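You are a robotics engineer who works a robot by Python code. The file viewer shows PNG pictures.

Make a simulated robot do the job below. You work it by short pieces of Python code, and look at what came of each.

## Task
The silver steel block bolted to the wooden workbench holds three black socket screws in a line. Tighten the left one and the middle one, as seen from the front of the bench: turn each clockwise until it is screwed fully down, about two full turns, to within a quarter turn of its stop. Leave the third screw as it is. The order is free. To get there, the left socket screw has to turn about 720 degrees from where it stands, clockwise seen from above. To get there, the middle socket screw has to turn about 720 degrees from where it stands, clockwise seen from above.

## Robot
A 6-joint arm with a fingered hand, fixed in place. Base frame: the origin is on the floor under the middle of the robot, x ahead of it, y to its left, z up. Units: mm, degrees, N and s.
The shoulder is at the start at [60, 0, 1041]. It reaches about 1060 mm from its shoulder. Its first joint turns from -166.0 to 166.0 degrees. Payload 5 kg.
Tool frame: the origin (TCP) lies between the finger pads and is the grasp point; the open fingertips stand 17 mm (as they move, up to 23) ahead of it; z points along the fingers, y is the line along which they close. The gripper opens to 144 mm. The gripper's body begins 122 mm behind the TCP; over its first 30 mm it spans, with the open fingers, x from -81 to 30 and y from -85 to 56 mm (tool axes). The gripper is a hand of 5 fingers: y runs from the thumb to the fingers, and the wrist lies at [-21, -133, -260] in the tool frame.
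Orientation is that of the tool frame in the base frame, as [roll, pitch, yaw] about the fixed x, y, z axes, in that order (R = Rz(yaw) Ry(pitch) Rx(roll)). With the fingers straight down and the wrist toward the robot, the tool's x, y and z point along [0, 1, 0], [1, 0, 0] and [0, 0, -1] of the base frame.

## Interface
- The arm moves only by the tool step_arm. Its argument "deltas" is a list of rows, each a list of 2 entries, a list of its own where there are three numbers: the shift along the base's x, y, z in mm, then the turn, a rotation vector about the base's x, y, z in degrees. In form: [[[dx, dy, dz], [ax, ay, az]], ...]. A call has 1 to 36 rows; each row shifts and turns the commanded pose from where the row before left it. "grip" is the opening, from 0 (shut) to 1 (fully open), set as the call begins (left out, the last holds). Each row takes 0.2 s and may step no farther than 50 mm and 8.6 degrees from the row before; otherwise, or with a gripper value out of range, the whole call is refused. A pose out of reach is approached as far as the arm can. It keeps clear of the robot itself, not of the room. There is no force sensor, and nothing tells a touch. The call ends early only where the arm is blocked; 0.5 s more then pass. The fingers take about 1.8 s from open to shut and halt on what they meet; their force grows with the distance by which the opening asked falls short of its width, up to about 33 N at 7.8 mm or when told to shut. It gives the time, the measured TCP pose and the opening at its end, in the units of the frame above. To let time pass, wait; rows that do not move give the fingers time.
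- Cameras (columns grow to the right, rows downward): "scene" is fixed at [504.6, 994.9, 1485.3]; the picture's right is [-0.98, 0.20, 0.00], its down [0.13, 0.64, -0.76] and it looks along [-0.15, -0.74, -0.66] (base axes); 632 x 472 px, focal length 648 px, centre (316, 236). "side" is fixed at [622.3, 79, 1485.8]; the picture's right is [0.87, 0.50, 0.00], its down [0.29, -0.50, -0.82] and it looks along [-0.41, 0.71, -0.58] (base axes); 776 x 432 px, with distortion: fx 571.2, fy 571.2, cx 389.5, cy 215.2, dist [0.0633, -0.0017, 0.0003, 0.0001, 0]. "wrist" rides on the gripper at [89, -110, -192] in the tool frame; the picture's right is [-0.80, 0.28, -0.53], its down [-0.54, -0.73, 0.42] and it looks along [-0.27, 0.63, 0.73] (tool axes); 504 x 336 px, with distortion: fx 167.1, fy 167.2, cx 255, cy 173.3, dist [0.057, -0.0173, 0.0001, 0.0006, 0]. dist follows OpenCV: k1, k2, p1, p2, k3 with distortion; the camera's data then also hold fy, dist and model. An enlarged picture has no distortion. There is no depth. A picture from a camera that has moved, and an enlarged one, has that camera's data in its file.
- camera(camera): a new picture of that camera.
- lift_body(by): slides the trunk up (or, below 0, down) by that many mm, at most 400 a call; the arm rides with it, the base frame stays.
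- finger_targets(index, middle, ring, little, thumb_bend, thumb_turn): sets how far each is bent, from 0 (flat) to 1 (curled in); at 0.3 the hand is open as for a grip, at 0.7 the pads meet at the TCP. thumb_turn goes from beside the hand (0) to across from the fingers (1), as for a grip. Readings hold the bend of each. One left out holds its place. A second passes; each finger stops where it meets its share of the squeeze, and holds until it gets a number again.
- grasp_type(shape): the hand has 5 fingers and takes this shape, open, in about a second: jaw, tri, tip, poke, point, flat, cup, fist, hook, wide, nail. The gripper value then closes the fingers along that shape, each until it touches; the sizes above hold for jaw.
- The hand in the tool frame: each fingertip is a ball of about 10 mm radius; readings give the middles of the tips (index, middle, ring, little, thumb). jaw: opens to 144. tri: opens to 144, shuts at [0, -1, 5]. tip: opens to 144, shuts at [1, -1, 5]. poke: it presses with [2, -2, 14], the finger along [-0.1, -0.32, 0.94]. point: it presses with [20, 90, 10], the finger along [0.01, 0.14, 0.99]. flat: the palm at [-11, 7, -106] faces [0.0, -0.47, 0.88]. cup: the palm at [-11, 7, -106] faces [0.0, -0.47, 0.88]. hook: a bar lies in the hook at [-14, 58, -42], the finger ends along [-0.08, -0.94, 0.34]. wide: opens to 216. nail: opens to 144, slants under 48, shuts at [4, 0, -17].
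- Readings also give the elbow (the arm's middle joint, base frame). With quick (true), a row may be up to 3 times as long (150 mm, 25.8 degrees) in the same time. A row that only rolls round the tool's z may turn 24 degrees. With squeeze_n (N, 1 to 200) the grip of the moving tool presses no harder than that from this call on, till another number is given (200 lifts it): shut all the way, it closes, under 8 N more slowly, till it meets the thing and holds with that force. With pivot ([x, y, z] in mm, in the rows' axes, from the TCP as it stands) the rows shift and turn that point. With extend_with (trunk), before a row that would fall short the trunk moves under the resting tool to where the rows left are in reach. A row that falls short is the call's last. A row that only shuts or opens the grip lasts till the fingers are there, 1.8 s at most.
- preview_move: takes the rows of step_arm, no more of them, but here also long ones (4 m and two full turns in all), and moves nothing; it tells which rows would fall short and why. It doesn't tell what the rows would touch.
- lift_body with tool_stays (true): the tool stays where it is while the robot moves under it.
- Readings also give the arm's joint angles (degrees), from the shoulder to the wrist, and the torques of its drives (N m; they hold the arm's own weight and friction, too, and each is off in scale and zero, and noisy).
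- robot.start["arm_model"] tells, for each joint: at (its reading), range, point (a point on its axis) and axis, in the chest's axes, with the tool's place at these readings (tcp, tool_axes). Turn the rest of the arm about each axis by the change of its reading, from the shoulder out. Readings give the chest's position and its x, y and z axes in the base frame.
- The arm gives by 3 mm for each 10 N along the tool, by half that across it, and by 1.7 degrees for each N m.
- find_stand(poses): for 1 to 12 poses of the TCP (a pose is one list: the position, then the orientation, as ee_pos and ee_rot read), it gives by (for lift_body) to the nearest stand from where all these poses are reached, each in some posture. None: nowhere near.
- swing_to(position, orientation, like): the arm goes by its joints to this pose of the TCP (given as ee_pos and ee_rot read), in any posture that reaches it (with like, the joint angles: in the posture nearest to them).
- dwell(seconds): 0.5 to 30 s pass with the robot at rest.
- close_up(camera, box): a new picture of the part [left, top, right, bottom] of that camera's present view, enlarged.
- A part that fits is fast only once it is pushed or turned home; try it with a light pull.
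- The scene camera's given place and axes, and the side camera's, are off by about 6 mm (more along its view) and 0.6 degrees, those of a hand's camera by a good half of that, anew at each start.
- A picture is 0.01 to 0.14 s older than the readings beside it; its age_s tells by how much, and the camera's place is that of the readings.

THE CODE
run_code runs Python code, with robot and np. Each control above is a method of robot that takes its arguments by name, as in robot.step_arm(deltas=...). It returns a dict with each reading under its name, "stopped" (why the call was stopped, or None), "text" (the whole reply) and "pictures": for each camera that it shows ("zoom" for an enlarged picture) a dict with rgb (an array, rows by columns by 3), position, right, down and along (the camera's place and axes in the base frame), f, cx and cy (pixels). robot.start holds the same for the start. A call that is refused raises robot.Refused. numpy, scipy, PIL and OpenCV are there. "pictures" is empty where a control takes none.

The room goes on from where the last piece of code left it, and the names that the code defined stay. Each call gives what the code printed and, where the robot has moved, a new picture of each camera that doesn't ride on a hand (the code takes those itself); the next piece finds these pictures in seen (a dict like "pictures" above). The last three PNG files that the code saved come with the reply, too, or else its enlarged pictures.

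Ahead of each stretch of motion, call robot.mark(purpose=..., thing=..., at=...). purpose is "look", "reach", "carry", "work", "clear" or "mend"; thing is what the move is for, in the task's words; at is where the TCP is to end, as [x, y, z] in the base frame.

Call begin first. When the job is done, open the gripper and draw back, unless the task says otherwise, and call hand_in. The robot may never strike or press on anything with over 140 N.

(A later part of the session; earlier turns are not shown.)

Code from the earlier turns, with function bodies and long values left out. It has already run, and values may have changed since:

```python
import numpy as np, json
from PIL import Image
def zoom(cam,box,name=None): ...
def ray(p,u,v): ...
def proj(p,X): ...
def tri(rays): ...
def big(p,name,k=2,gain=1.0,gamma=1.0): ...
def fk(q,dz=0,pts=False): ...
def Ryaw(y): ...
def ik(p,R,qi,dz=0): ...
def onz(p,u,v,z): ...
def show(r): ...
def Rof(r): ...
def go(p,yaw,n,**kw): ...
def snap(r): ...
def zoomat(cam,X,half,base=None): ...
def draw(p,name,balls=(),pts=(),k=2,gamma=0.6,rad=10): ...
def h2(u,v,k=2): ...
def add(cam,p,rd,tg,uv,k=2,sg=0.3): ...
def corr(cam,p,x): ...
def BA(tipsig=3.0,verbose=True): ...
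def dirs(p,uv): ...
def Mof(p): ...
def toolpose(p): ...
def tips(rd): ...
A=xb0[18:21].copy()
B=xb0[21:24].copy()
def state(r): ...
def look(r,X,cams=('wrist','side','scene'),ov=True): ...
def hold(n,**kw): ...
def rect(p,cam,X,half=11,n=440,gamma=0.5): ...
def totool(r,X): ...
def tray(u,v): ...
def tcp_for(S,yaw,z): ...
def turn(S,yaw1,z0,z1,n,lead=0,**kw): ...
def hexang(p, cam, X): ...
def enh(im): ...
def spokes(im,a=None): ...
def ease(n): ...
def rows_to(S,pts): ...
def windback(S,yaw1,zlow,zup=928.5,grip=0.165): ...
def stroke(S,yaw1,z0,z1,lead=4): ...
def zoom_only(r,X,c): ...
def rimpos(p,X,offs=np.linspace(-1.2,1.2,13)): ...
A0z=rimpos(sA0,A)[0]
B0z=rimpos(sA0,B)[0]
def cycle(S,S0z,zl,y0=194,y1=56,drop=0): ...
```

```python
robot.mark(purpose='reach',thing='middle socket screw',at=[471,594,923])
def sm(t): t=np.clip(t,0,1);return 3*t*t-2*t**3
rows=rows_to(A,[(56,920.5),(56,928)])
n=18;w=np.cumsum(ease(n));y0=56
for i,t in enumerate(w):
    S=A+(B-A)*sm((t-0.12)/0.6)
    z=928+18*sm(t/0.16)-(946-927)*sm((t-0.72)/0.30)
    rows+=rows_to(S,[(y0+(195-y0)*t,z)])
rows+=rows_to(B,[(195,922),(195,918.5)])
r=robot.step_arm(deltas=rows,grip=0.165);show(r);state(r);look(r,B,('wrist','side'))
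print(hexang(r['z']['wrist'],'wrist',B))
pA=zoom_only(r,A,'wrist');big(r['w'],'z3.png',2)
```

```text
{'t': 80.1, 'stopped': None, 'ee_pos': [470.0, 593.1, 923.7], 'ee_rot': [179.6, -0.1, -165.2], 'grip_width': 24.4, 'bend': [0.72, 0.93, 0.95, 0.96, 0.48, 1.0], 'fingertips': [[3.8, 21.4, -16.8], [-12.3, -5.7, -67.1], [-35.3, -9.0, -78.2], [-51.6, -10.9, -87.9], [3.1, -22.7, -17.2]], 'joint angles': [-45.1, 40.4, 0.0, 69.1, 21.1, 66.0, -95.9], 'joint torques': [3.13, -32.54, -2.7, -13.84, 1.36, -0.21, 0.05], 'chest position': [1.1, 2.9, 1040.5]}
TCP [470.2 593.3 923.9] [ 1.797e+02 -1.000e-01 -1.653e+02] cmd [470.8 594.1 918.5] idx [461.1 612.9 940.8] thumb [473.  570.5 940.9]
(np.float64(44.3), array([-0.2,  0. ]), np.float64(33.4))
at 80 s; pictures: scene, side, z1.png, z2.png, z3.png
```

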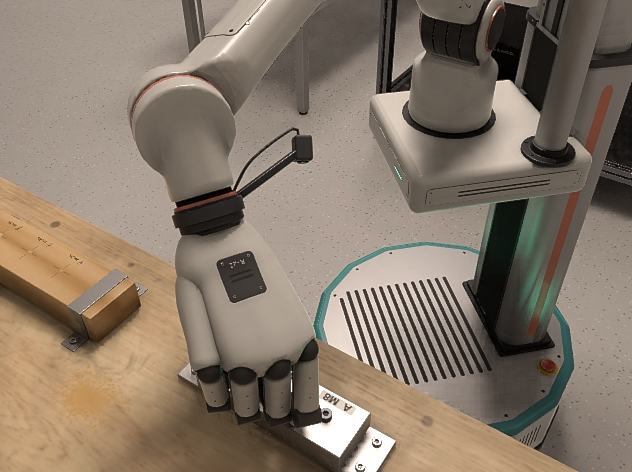

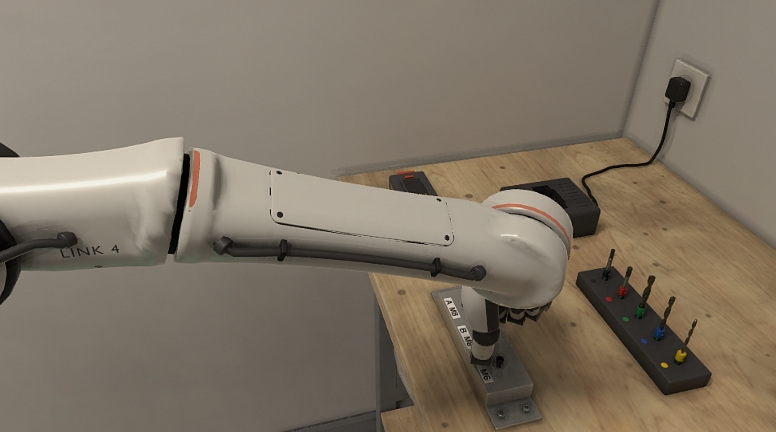

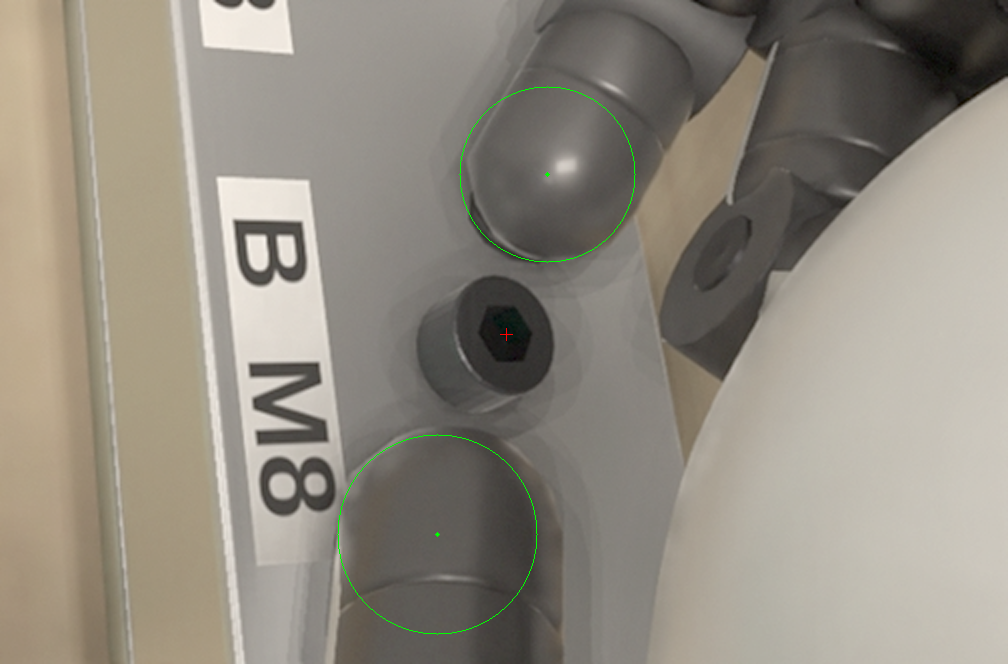

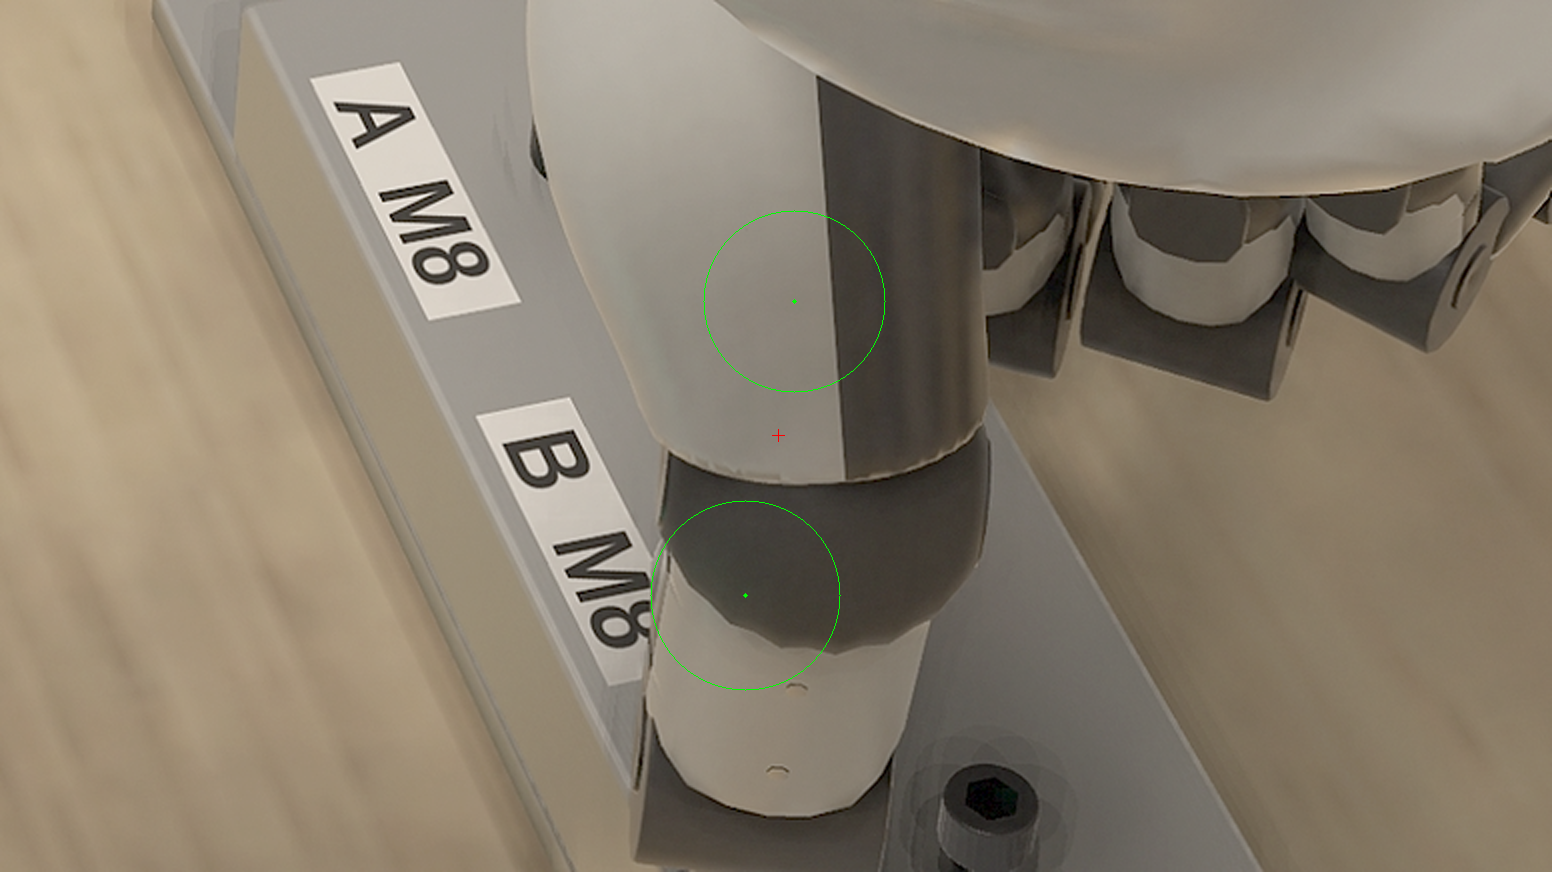

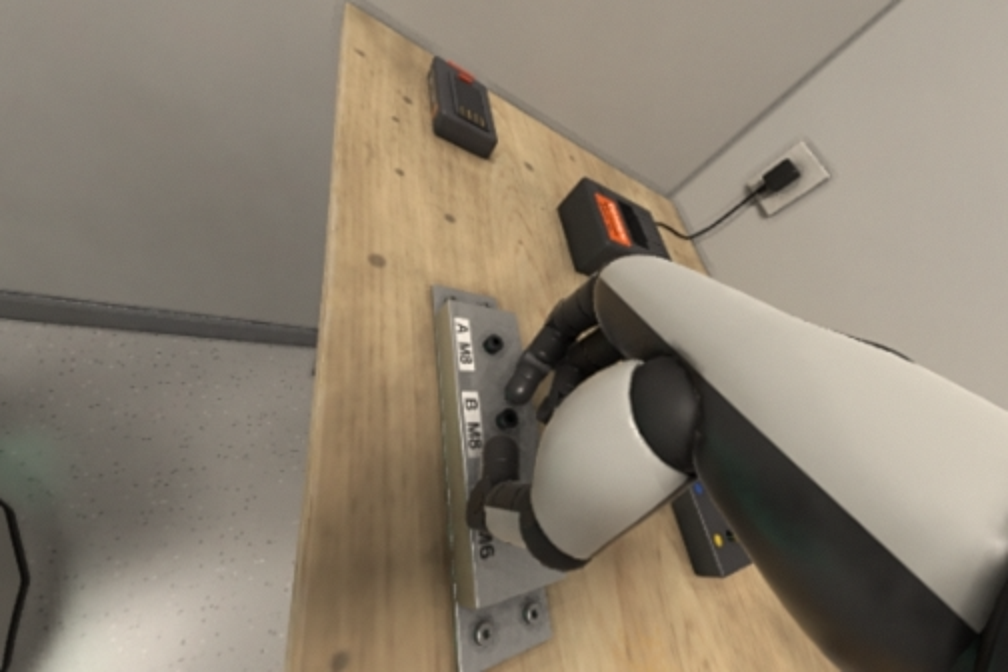

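```python
print('A hex',hexang(pA,'wrist',A-[0,0,2.5]))
robot.mark(purpose='work',thing='middle socket screw',at=[466,590,923])
r=stroke(B,59,918.5,918.2);look(r,B,('wrist','scene'),ov=False)
d=B0z-rimpos(r['z']['scene'],B)[0];print('drop',round(d,2),round(d/1.25*360))
Image.fromarray(np.hstack([rect(pA,'wrist',A-[0,0,2.5]),enh(rect(r['z']['scene'],'scene',B-[0,0,d])),enh(rect(r['z']['wrist'],'wrist',B-[0,0,d]))])).save('z3.png')
```

```text
A hex (np.float64(44.8), array([-0.7,  0.5]), np.float64(49.5))
{'t': 85.4, 'stopped': None, 'ee_pos': [464.0, 590.0, 923.9], 'ee_rot': [179.9, -0.4, 58.9], 'grip_width': 6.1, 'bend': [0.74, 0.96, 0.98, 0.99, 0.54, 1.0], 'fingertips': [[5.4, 11.5, -15.8], [-11.2, -5.4, -74.3], [-36.0, -9.3, -84.4], [-52.1, -9.9, -92.7], [2.8, -14.4, -18.4]], 'joint angles': [-66.5, 47.5, 0.0, 57.1, -67.5, 99.0, 74.8], 'joint torques': [3.39, -34.14, -2.74, -14.03, -2.27, -1.23, 0.24], 'chest position': [-0.1, 2.7, 1041.4]}
TCP [464.2 589.1 924.3] [179.8  -0.3  58.9] cmd [465.6 590.2 918.2] idx [476.8 587.8 940.2] thumb [453.2 598.9 942.7]
drop 0.57 163
at 85 s; pictures: scene, side, z1.png, z2.png, z3.png
```

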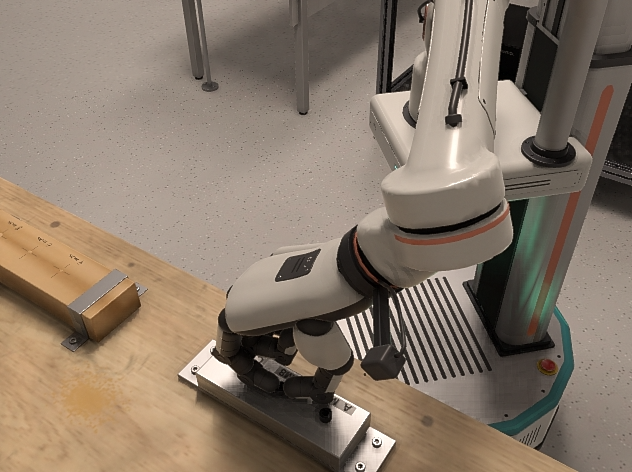

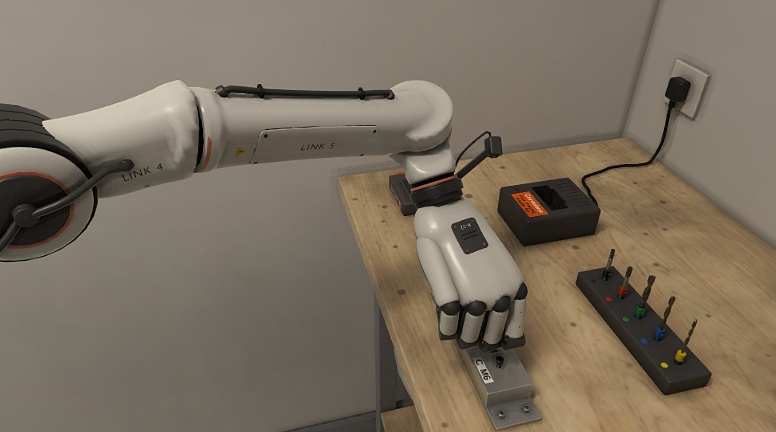

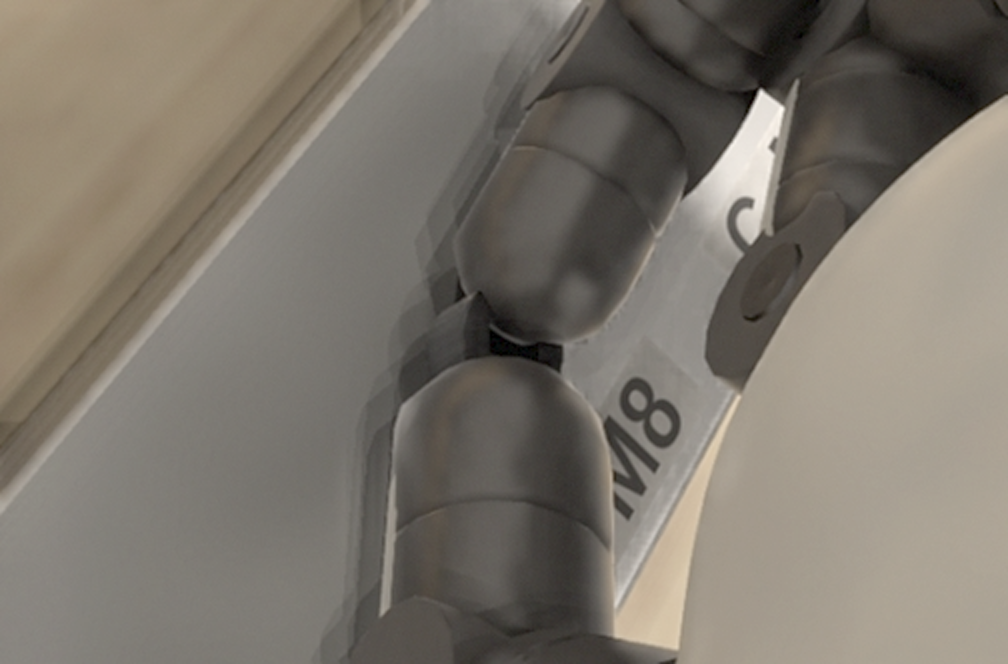

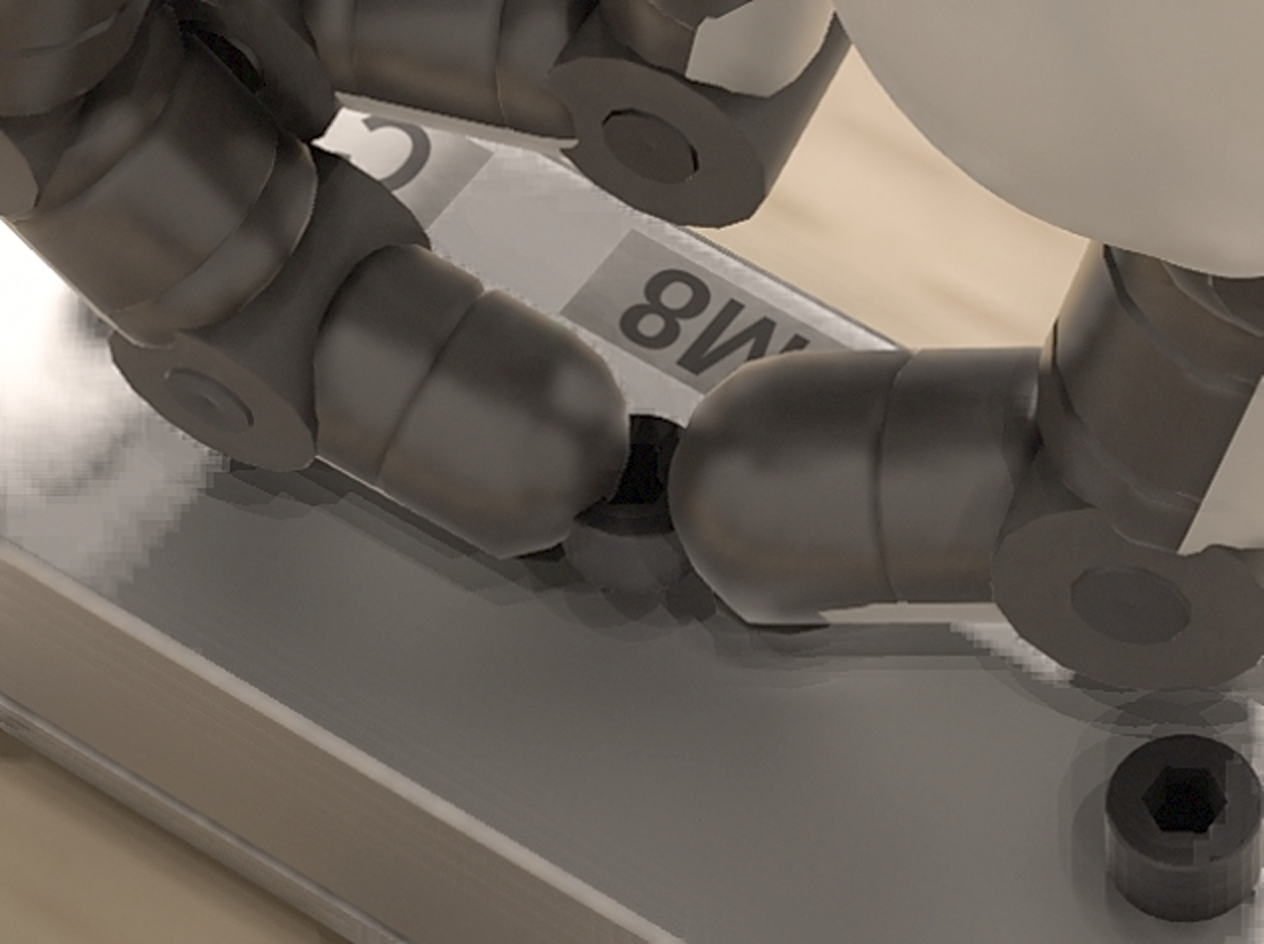

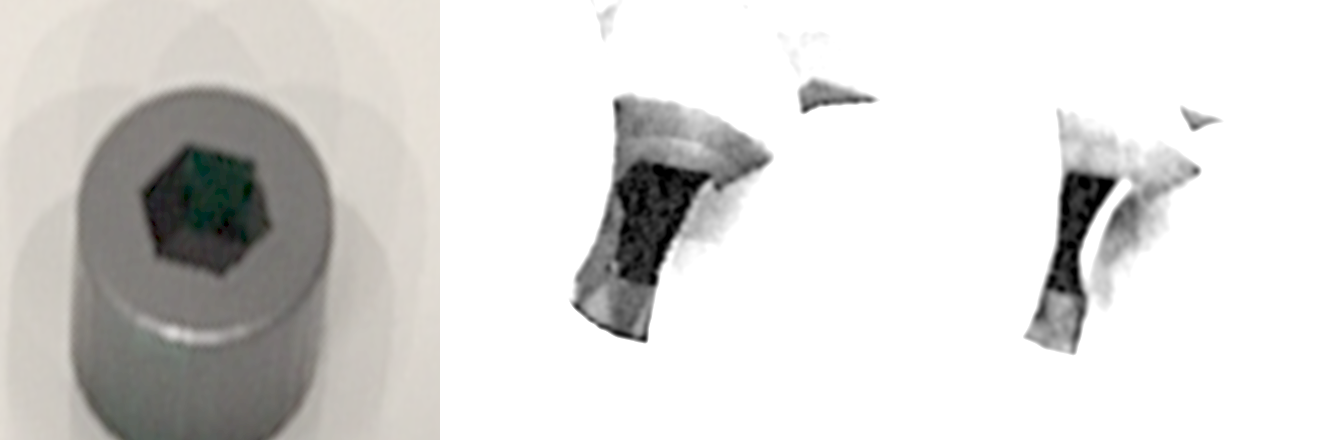

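```python
_rp=rimpos
def rimpos(p,X,offs=np.linspace(-1.3,0.0,7)): return _rp(p,X,offs)
print(_rp(r['z']['scene'],B,np.linspace(-1.3,0,7)),_rp(r['z']['scene'],B,np.linspace(0,1.3,7)),B0z)
r=cycle(B,B0z,918.0,y0=196.5,y1=58,drop=0.4)
```

```text
(np.float64(-0.7320800830443024), np.float64(0.020161868277199433)) (np.float64(-1.422016493716906), np.float64(1.1976564208500415)) -0.17863631788142662
{'t': 90.1, 'stopped': None, 'ee_pos': [468.7, 595.4, 923.8], 'ee_rot': [179.9, 0.1, -163.5], 'grip_width': 24.4, 'bend': [0.72, 0.93, 0.95, 0.96, 0.48, 1.0], 'fingertips': [[4.0, 21.6, -16.7], [-13.6, -5.6, -68.6], [-34.5, -9.8, -79.2], [-51.9, -12.4, -88.0], [2.2, -22.6, -18.3]], 'joint angles': [-45.2, 41.2, 0.0, 67.7, 20.2, 67.8, -97.4], 'joint torques': [3.43, -31.89, -2.19, -14.54, 1.15, -0.63, 0.07], 'chest position': [0.4, 2.4, 1041.5]}
TCP [471.  594.  923.7] [ 1.799e+02  1.000e-01 -1.635e+02] cmd [470.8 594.2 918. ] idx [461.1 613.5 940.4] thumb [475.3 571.6 941.9]
hex before (np.float64(48.7), array([ 0.4, -0.2]), np.float64(33.9))
{'t': 95.6, 'stopped': None, 'ee_pos': [464.5, 589.5, 925.3], 'ee_rot': [-180.0, -0.2, 58.1], 'grip_width': 6.4, 'bend': [0.74, 0.97, 0.99, 1.0, 0.54, 1.0], 'fingertips': [[4.8, 12.2, -17.1], [-11.4, -5.2, -74.7], [-35.2, -8.3, -86.5], [-52.2, -9.6, -95.3], [2.3, -13.5, -18.8]], 'joint angles': [-66.4, 48.2, 0.0, 55.9, -67.9, 100.5, 74.3], 'joint torques': [2.99, -34.33, -2.06, -14.33, -2.4, -1.53, 0.31], 'chest position': [-0.1, 2.5, 1041.4]}
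TCP [464.  589.3 924.4] [-1.8e+02 -1.0e-01  5.8e+01] cmd [465.6 590.2 917.6] idx [476.9 586.8 941.5] thumb [453.7 598.3 943.2]
drop 0.92 266
at 96 s; pictures: scene, side, z1.png, z2.png, z3.png
```

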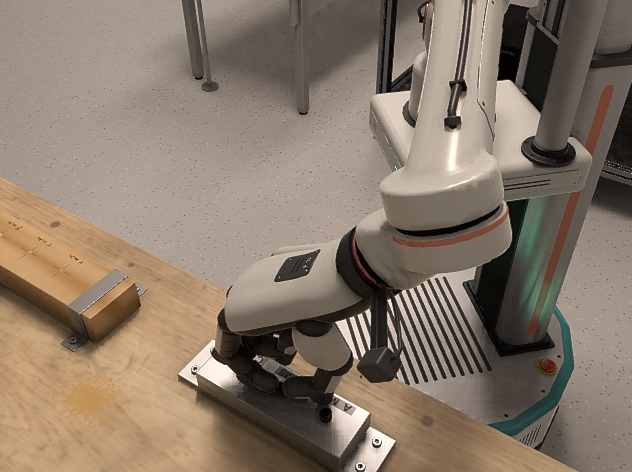

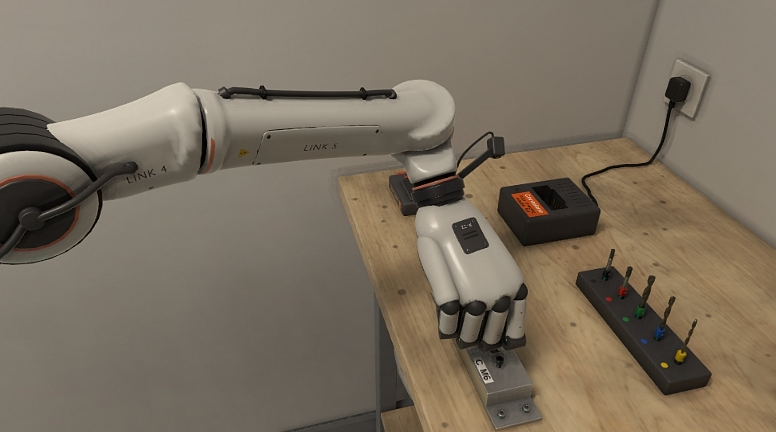

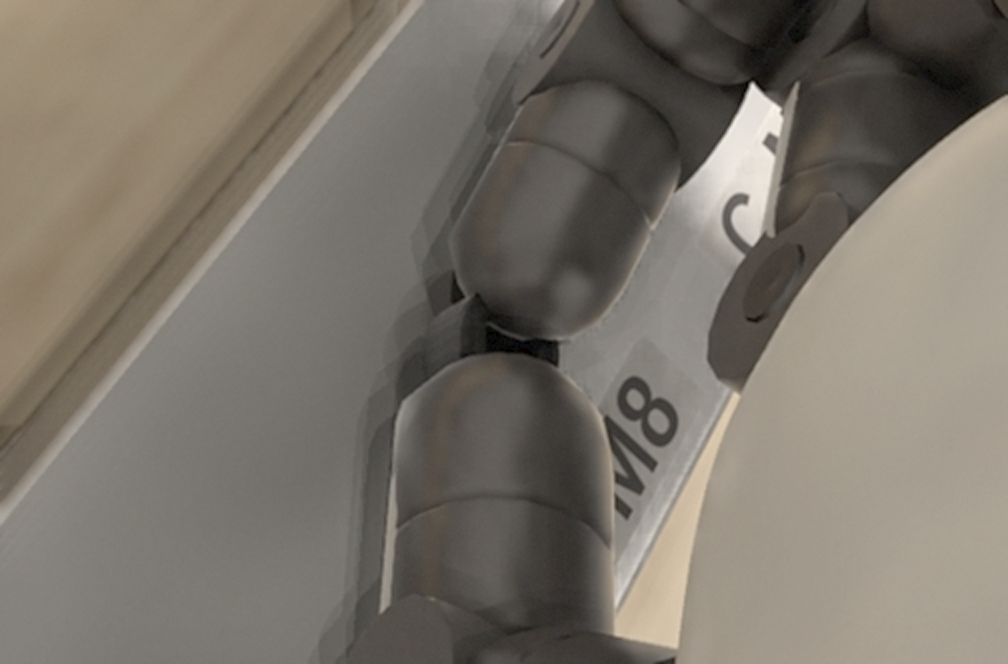

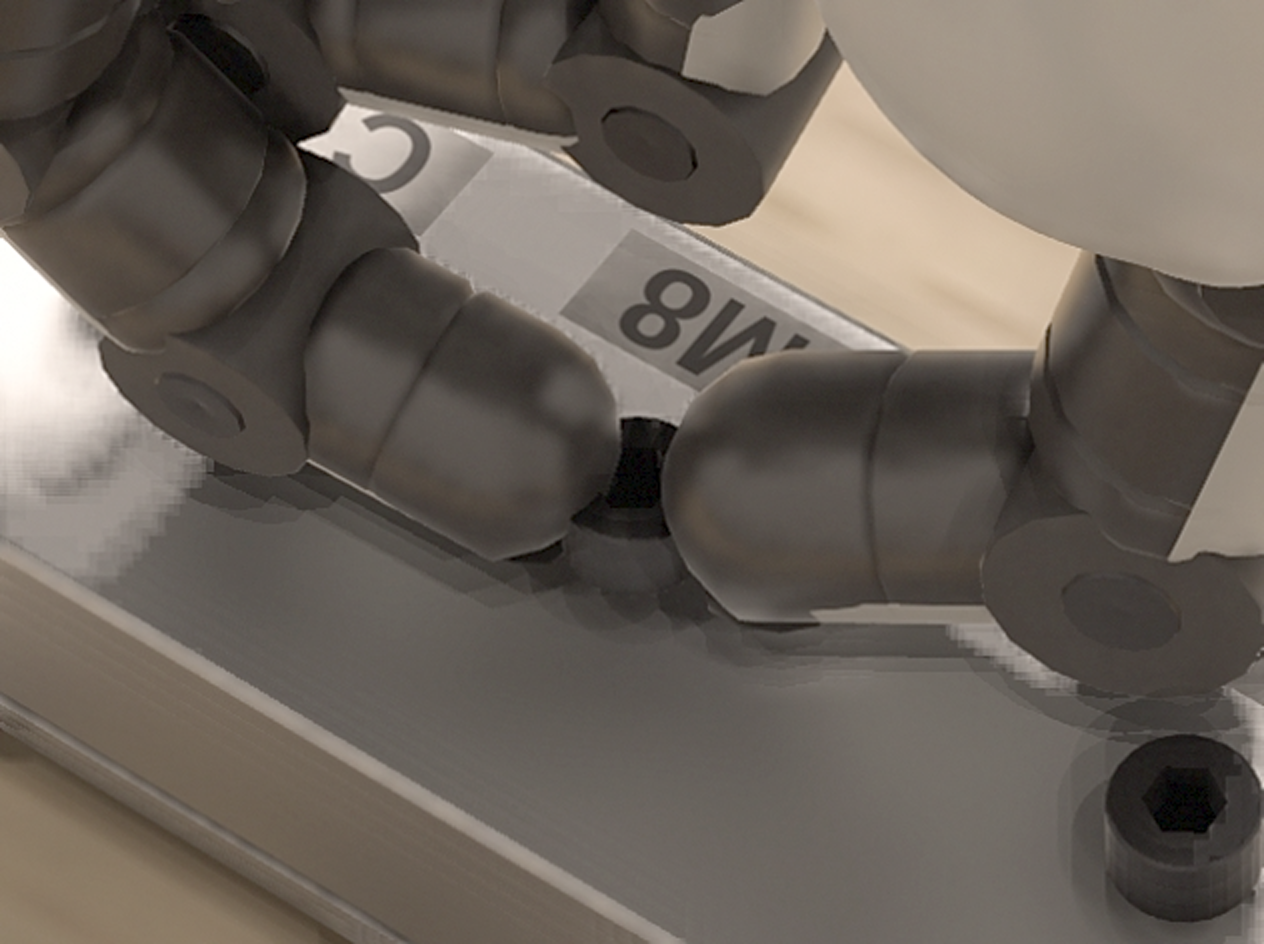

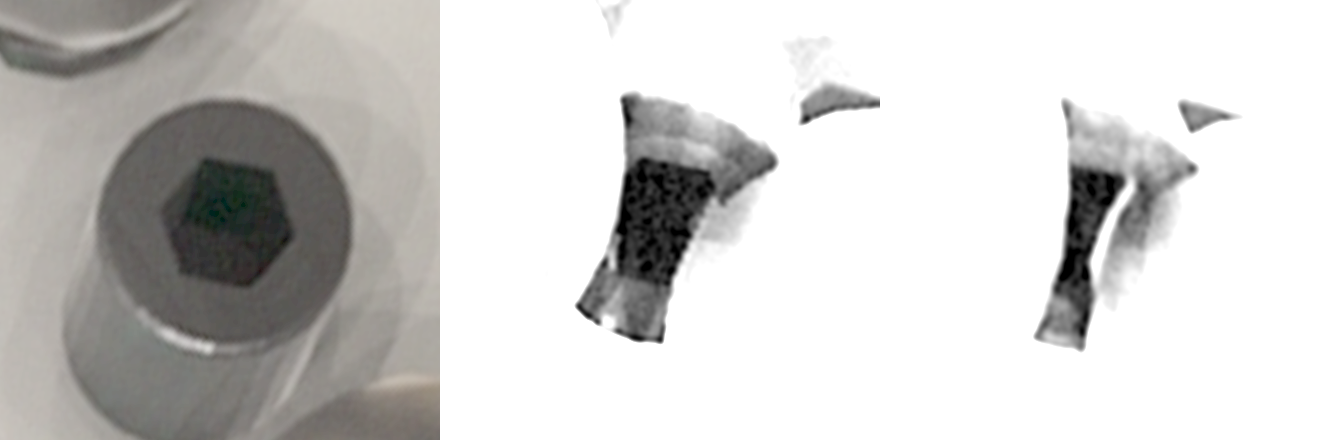

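```python
r=cycle(B,B0z,917.6,y0=196.5,y1=58,drop=0.85)
if r['grip_width']>4 and r['stopped'] is None:
    r=cycle(B,B0z,917.3,y0=196.5,y1=58,drop=1.27)
```

```text
{'t': 100.2, 'stopped': None, 'ee_pos': [468.9, 594.2, 923.0], 'ee_rot': [179.9, 0.0, -163.7], 'grip_width': 24.4, 'bend': [0.72, 0.93, 0.95, 0.96, 0.49, 1.0], 'fingertips': [[4.1, 22.1, -16.8], [-12.4, -6.0, -67.2], [-34.8, -10.5, -78.3], [-51.8, -11.3, -87.0], [3.0, -23.1, -18.1]], 'joint angles': [-45.1, 41.2, 0.0, 67.9, 20.4, 67.6, -97.3], 'joint torques': [3.58, -32.11, -1.78, -14.71, 1.15, -0.48, 0.15], 'chest position': [1.5, 2.0, 1041.4]}
TCP [470.7 593.7 923.5] [ 1.798e+02 -1.000e-01 -1.637e+02] cmd [470.8 594.2 917.6] idx [460.6 613.7 940.3] thumb [474.3 570.7 941.5]
hex before (np.float64(47.1), array([ 0.3, -0. ]), np.float64(32.0))
{'t': 105.1, 'stopped': None, 'ee_pos': [465.2, 588.8, 924.2], 'ee_rot': [-179.8, -0.3, 58.0], 'grip_width': 7.1, 'bend': [0.74, 0.98, 1.0, 1.0, 0.54, 1.0], 'fingertips': [[5.0, 13.2, -17.4], [-12.0, -3.9, -79.0], [-36.0, -6.6, -89.4], [-51.8, -8.5, -96.2], [4.3, -13.6, -17.8]], 'joint angles': [-66.4, 48.1, 0.0, 56.1, -67.6, 100.3, 74.4], 'joint torques': [2.94, -33.14, -1.91, -14.04, -1.87, -1.91, 0.31], 'chest position': [1.0, 2.2, 1041.3]}
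TCP [464.5 589.  925.2] [-179.9   -0.2   57.9] cmd [465.6 590.2 917.2] idx [478.4 586.1 942.6] thumb [455.3 599.7 943.1]
drop 1.38 396
{'t': 109.8, 'stopped': None, 'ee_pos': [471.2, 594.0, 924.2], 'ee_rot': [179.9, 0.0, -163.4], 'grip_width': 24.4, 'bend': [0.72, 0.93, 0.95, 0.96, 0.48, 1.0], 'fingertips': [[2.8, 21.9, -16.5], [-11.1, -5.5, -67.3], [-36.3, -10.6, -77.7], [-51.7, -12.0, -87.6], [3.0, -22.6, -17.0]], 'joint angles': [-45.1, 41.3, 0.0, 67.6, 20.2, 68.0, -97.6], 'joint torques': [2.6, -31.94, -2.57, -14.61, 1.34, -0.24, 0.09], 'chest position': [1.6, 2.0, 1041.3]}
TCP [471.5 594.4 922.6] [ 1.799e+02  1.000e-01 -1.635e+02] cmd [470.8 594.2 917.3] idx [462.5 614.6 939.1] thumb [475.  571.8 939.5]
hex before (np.float64(41.9), array([0.3, 0.1]), np.float64(33.3))
{'t': 115.2, 'stopped': None, 'ee_pos': [464.7, 590.3, 923.7], 'ee_rot': [179.6, -0.2, 58.0], 'grip_width': 5.7, 'bend': [0.74, 1.0, 1.0, 1.0, 0.54, 1.0], 'fingertips': [[5.2, 11.8, -16.6], [-11.4, -3.5, -82.8], [-35.9, -7.5, -93.2], [-52.2, -8.1, -100.0], [2.9, -14.2, -17.8]], 'joint angles': [-66.5, 48.3, 0.0, 55.8, -68.2, 100.6, 74.5], 'joint torques': [2.51, -34.31, -2.58, -13.94, -1.8, -1.06, 0.24], 'chest position': [1.2, 2.4, 1041.3]}
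TCP [466.6 588.9 924. ] [179.7  -0.2  57.9] cmd [465.6 590.2 916.9] idx [479.2 587.1 940.7] thumb [456.  598.9 941.8]
drop 1.79 514
at 115 s; pictures: scene, side, z1.png, z2.png, z3.png
```

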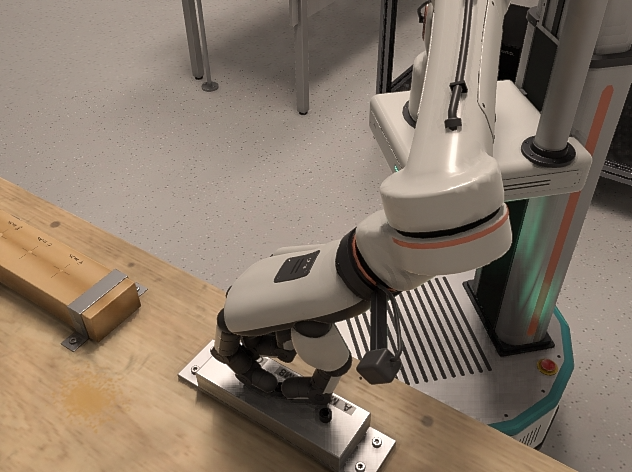

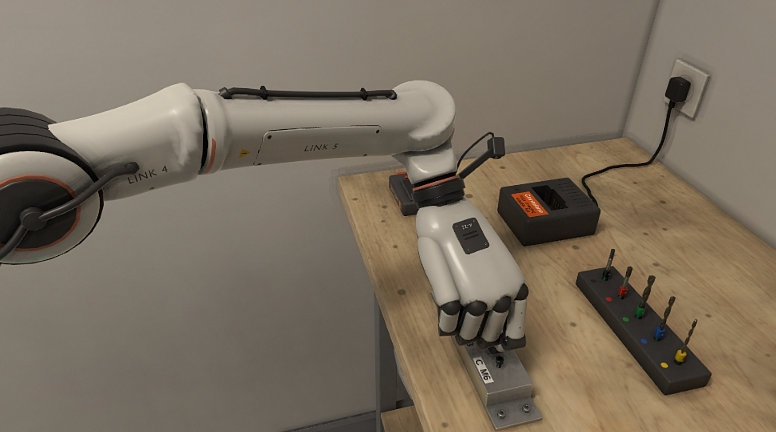

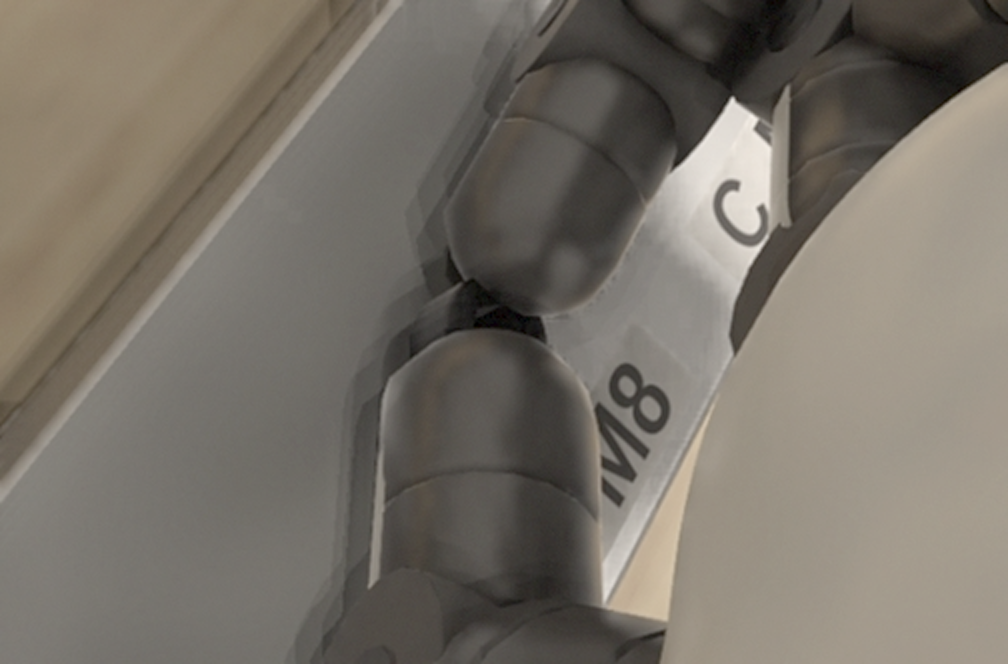

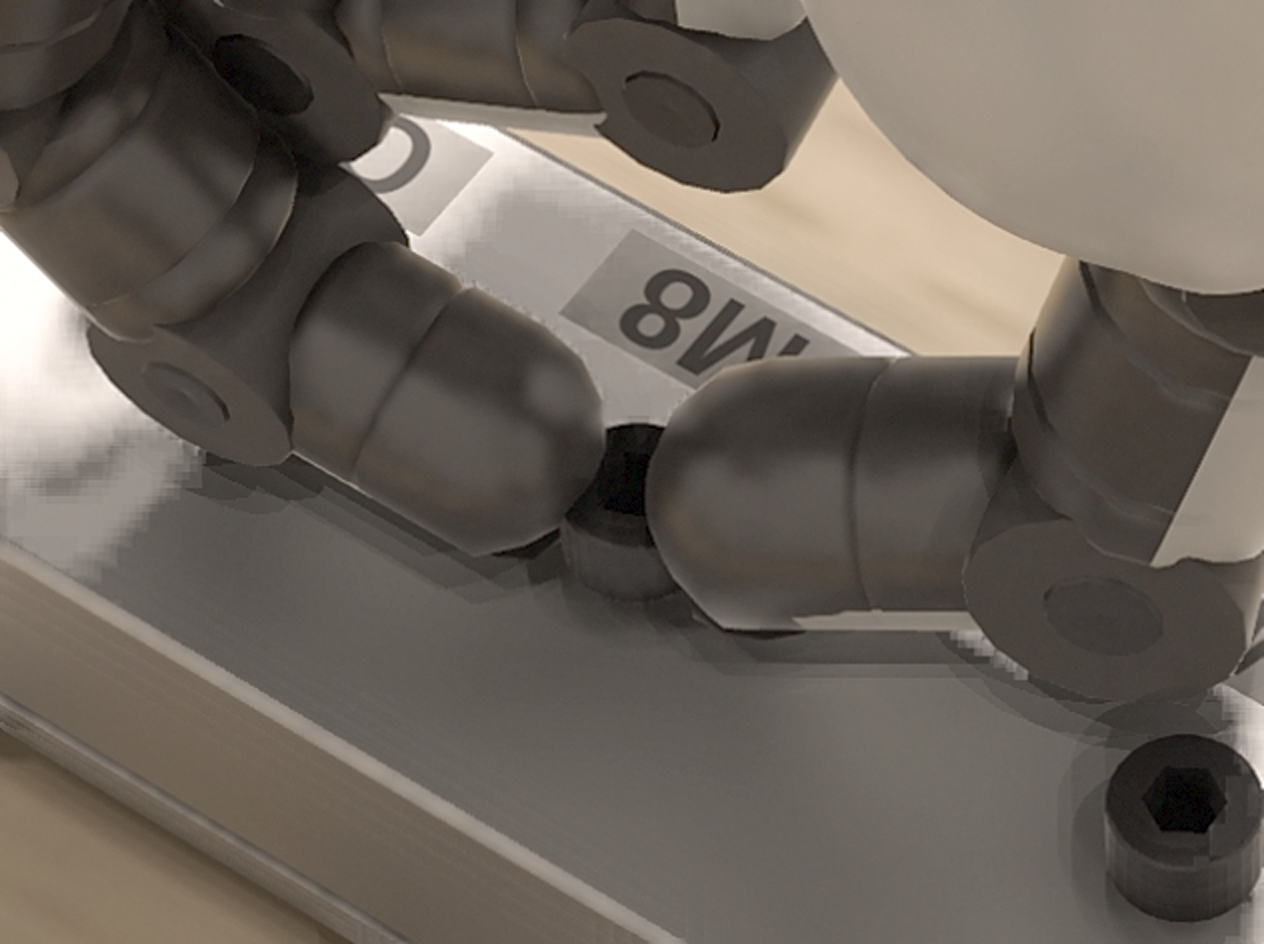

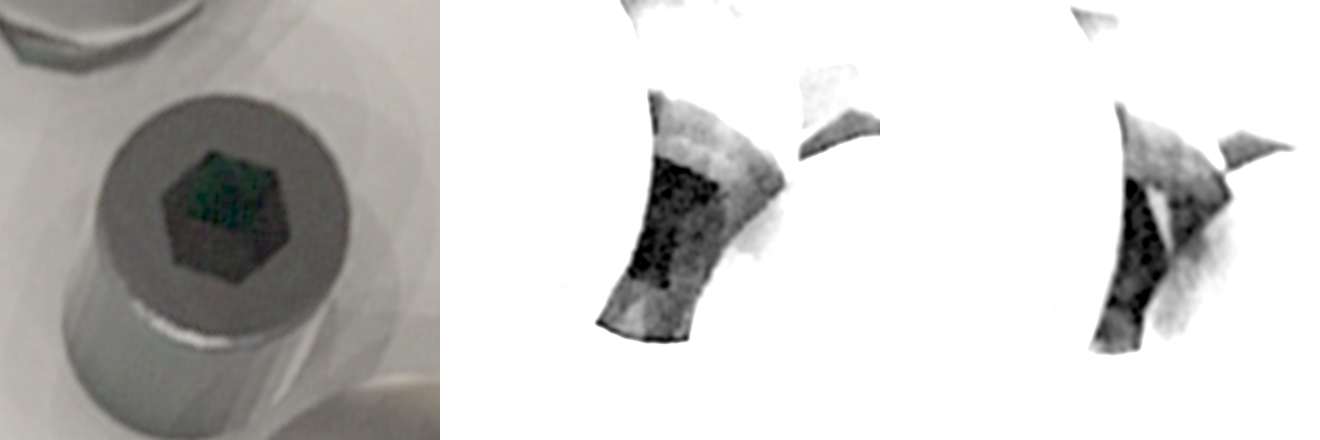

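```python
r=cycle(B,B0z,917.0,y0=195,y1=59,drop=1.72)
```

```text
{'t': 119.8, 'stopped': None, 'ee_pos': [469.9, 595.0, 923.6], 'ee_rot': [179.7, 0.3, -165.1], 'grip_width': 24.0, 'bend': [0.72, 0.93, 0.95, 0.96, 0.48, 1.0], 'fingertips': [[3.6, 22.3, -15.1], [-13.1, -5.9, -67.7], [-36.4, -9.9, -79.1], [-52.3, -12.6, -88.3], [3.0, -22.9, -18.4]], 'joint angles': [-45.3, 40.4, 0.0, 69.1, 20.9, 65.9, -95.8], 'joint torques': [2.57, -31.75, -2.34, -14.99, 1.43, -0.27, 0.09], 'chest position': [1.6, 2.0, 1041.3]}
TCP [470.4 593.5 924.5] [ 179.8    0.2 -165. ] cmd [470.8 594.1 917. ] idx [461.2 614.  939.6] thumb [473.4 570.5 942.8]
hex before (np.float64(37.1), array([ 0.2, -0.1]), np.float64(35.0))
{'t': 125.5, 'stopped': None, 'ee_pos': [464.4, 588.8, 923.2], 'ee_rot': [179.9, -0.2, 59.1], 'grip_width': 7.1, 'bend': [0.74, 1.0, 1.0, 1.0, 0.54, 1.0], 'fingertips': [[6.2, 13.5, -17.1], [-11.8, -3.0, -83.6], [-36.3, -5.9, -93.6], [-52.0, -7.2, -99.6], [2.2, -13.9, -18.7]], 'joint angles': [-66.4, 47.8, 0.0, 56.7, -67.6, 99.3, 74.2], 'joint torques': [2.11, -33.66, -2.59, -13.86, -2.09, -0.81, 0.19], 'chest position': [1.2, 2.5, 1041.3]}
TCP [465.4 591.1 923.9] [179.9  -0.2  59. ] cmd [465.6 590.2 916.6] idx [480.1 589.4 941. ] thumb [454.5 600.  942.6]
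drop 2.23 643
at 126 s; pictures: scene, side, z1.png, z2.png, z3.png
```

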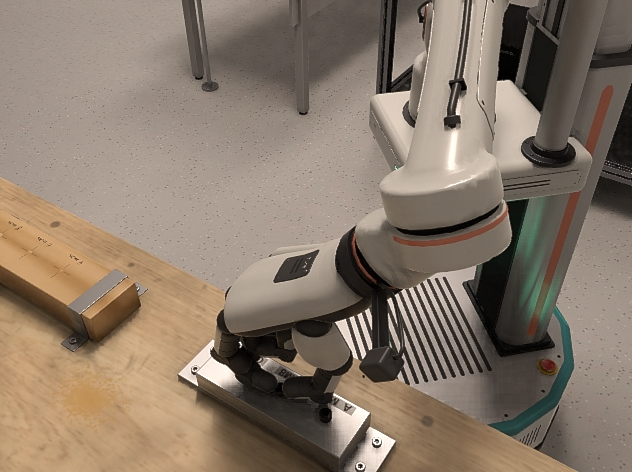

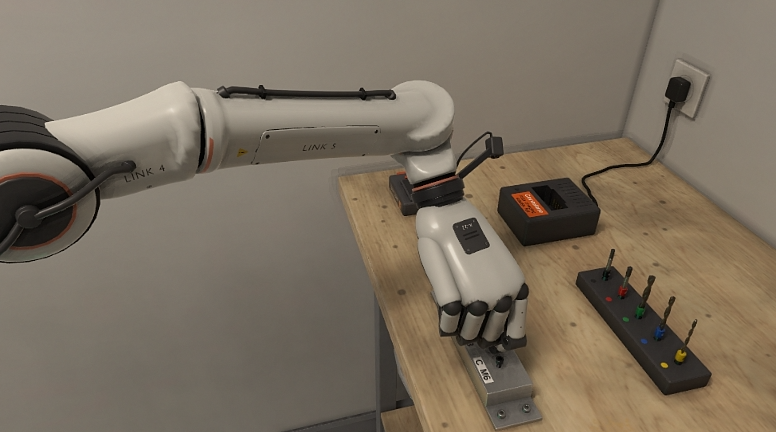

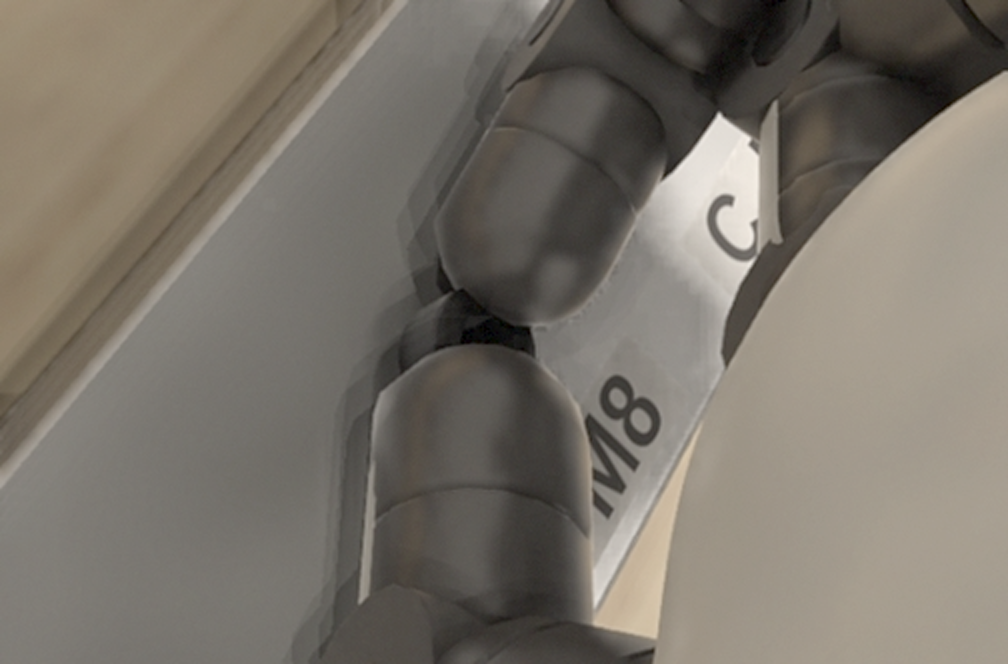

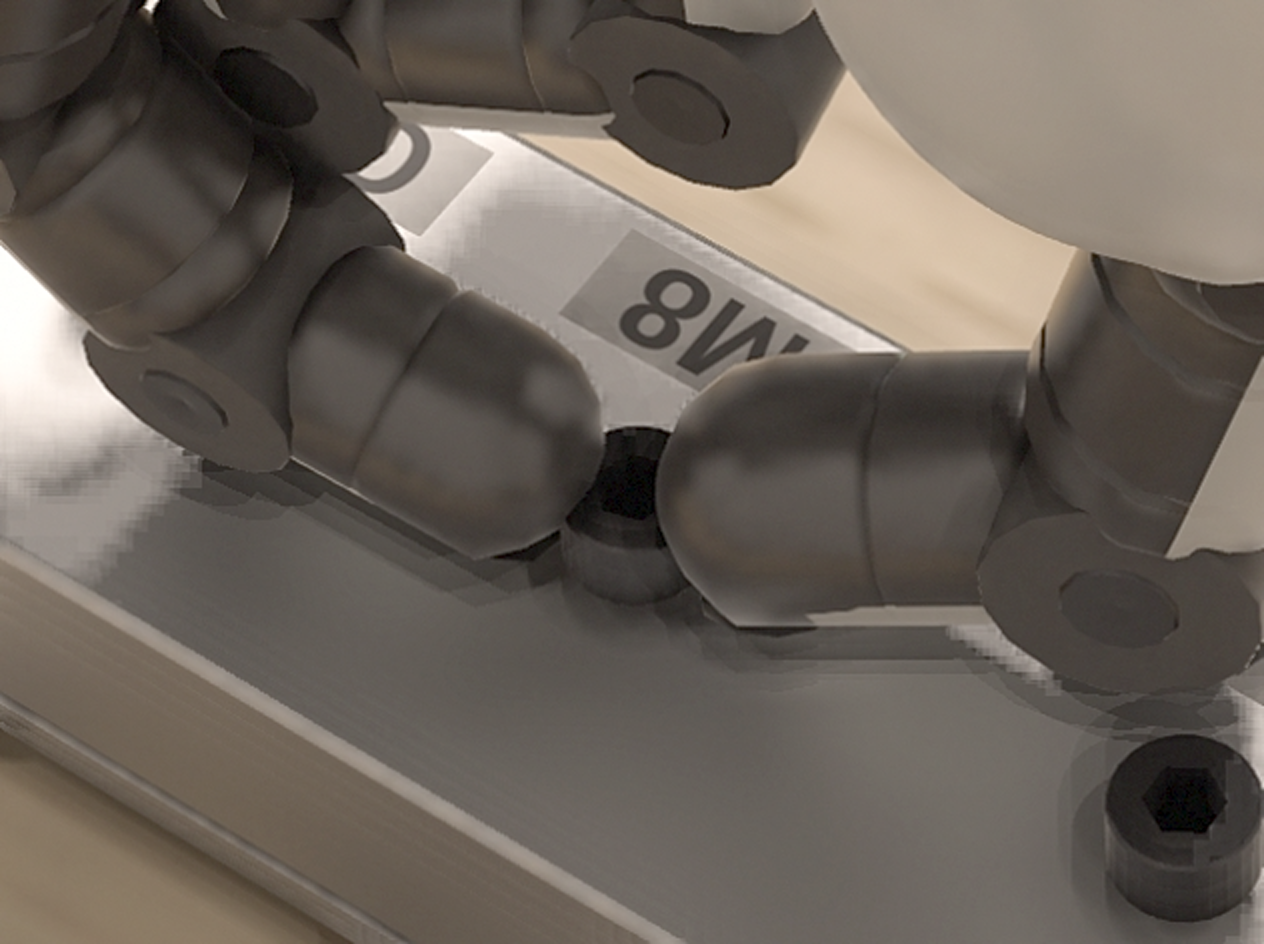

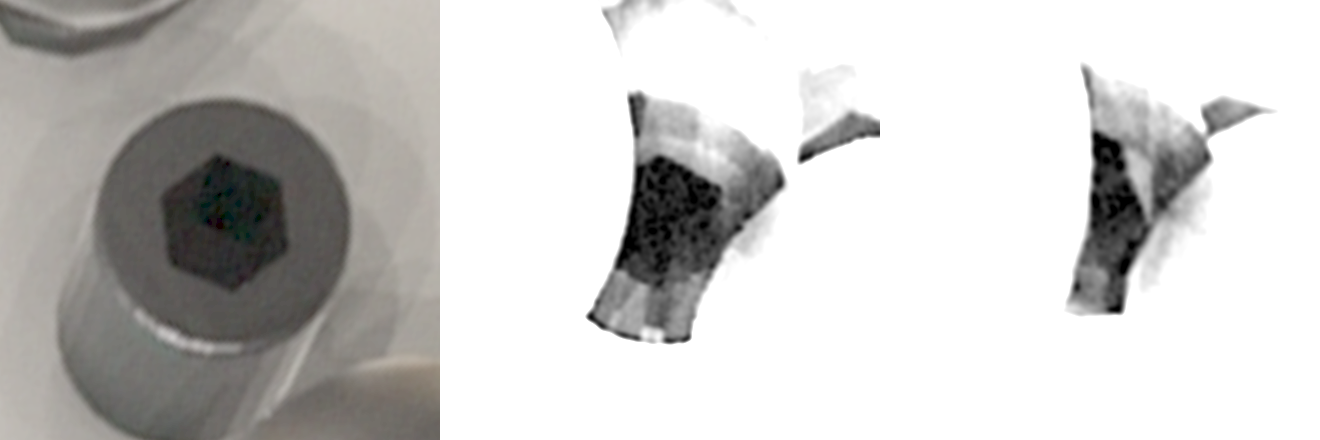

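```python
r=cycle(B,B0z,917.0,y0=195,y1=60,drop=2.15)
```

```text
{'t': 130.2, 'stopped': None, 'ee_pos': [471.3, 595.0, 925.0], 'ee_rot': [179.7, 0.1, -164.9], 'grip_width': 23.8, 'bend': [0.72, 0.93, 0.95, 0.96, 0.49, 1.0], 'fingertips': [[3.0, 22.3, -15.5], [-12.3, -4.8, -68.7], [-36.6, -9.6, -79.4], [-51.2, -12.9, -88.7], [3.7, -22.6, -18.0]], 'joint angles': [-45.2, 40.5, 0.0, 68.9, 20.9, 66.2, -96.1], 'joint torques': [3.04, -33.05, -2.43, -13.83, 1.35, -0.33, 0.07], 'chest position': [1.5, 2.0, 1041.3]}
TCP [471.1 593.6 924.5] [ 179.8    0.2 -164.9] cmd [470.8 594.1 917. ] idx [462.4 614.3 940.1] thumb [473.4 570.8 942.5]
hex before (np.float64(31.1), array([0., 0.]), np.float64(34.1))
{'t': 135.7, 'stopped': None, 'ee_pos': [465.2, 590.0, 924.3], 'ee_rot': [179.9, -0.2, 60.0], 'grip_width': 6.0, 'bend': [0.74, 1.0, 1.0, 1.0, 0.55, 1.0], 'fingertips': [[4.9, 13.8, -16.6], [-11.6, -2.5, -84.1], [-35.8, -7.0, -92.7], [-51.5, -8.1, -99.7], [0.9, -12.9, -18.1]], 'joint angles': [-66.4, 47.2, 0.0, 57.6, -67.3, 98.1, 74.2], 'joint torques': [3.03, -33.41, -2.01, -14.48, -2.41, -1.45, 0.37], 'chest position': [1.1, 2.5, 1041.3]}
TCP [464.4 589.6 923.9] [ 1.8e+02 -1.0e-01  6.0e+01] cmd [465.7 590.1 916.6] idx [478.8 587.  940.6] thumb [453.6 596.8 942. ]
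drop 2.6 749
at 136 s; pictures: scene, side, z1.png, z2.png, z3.png
```

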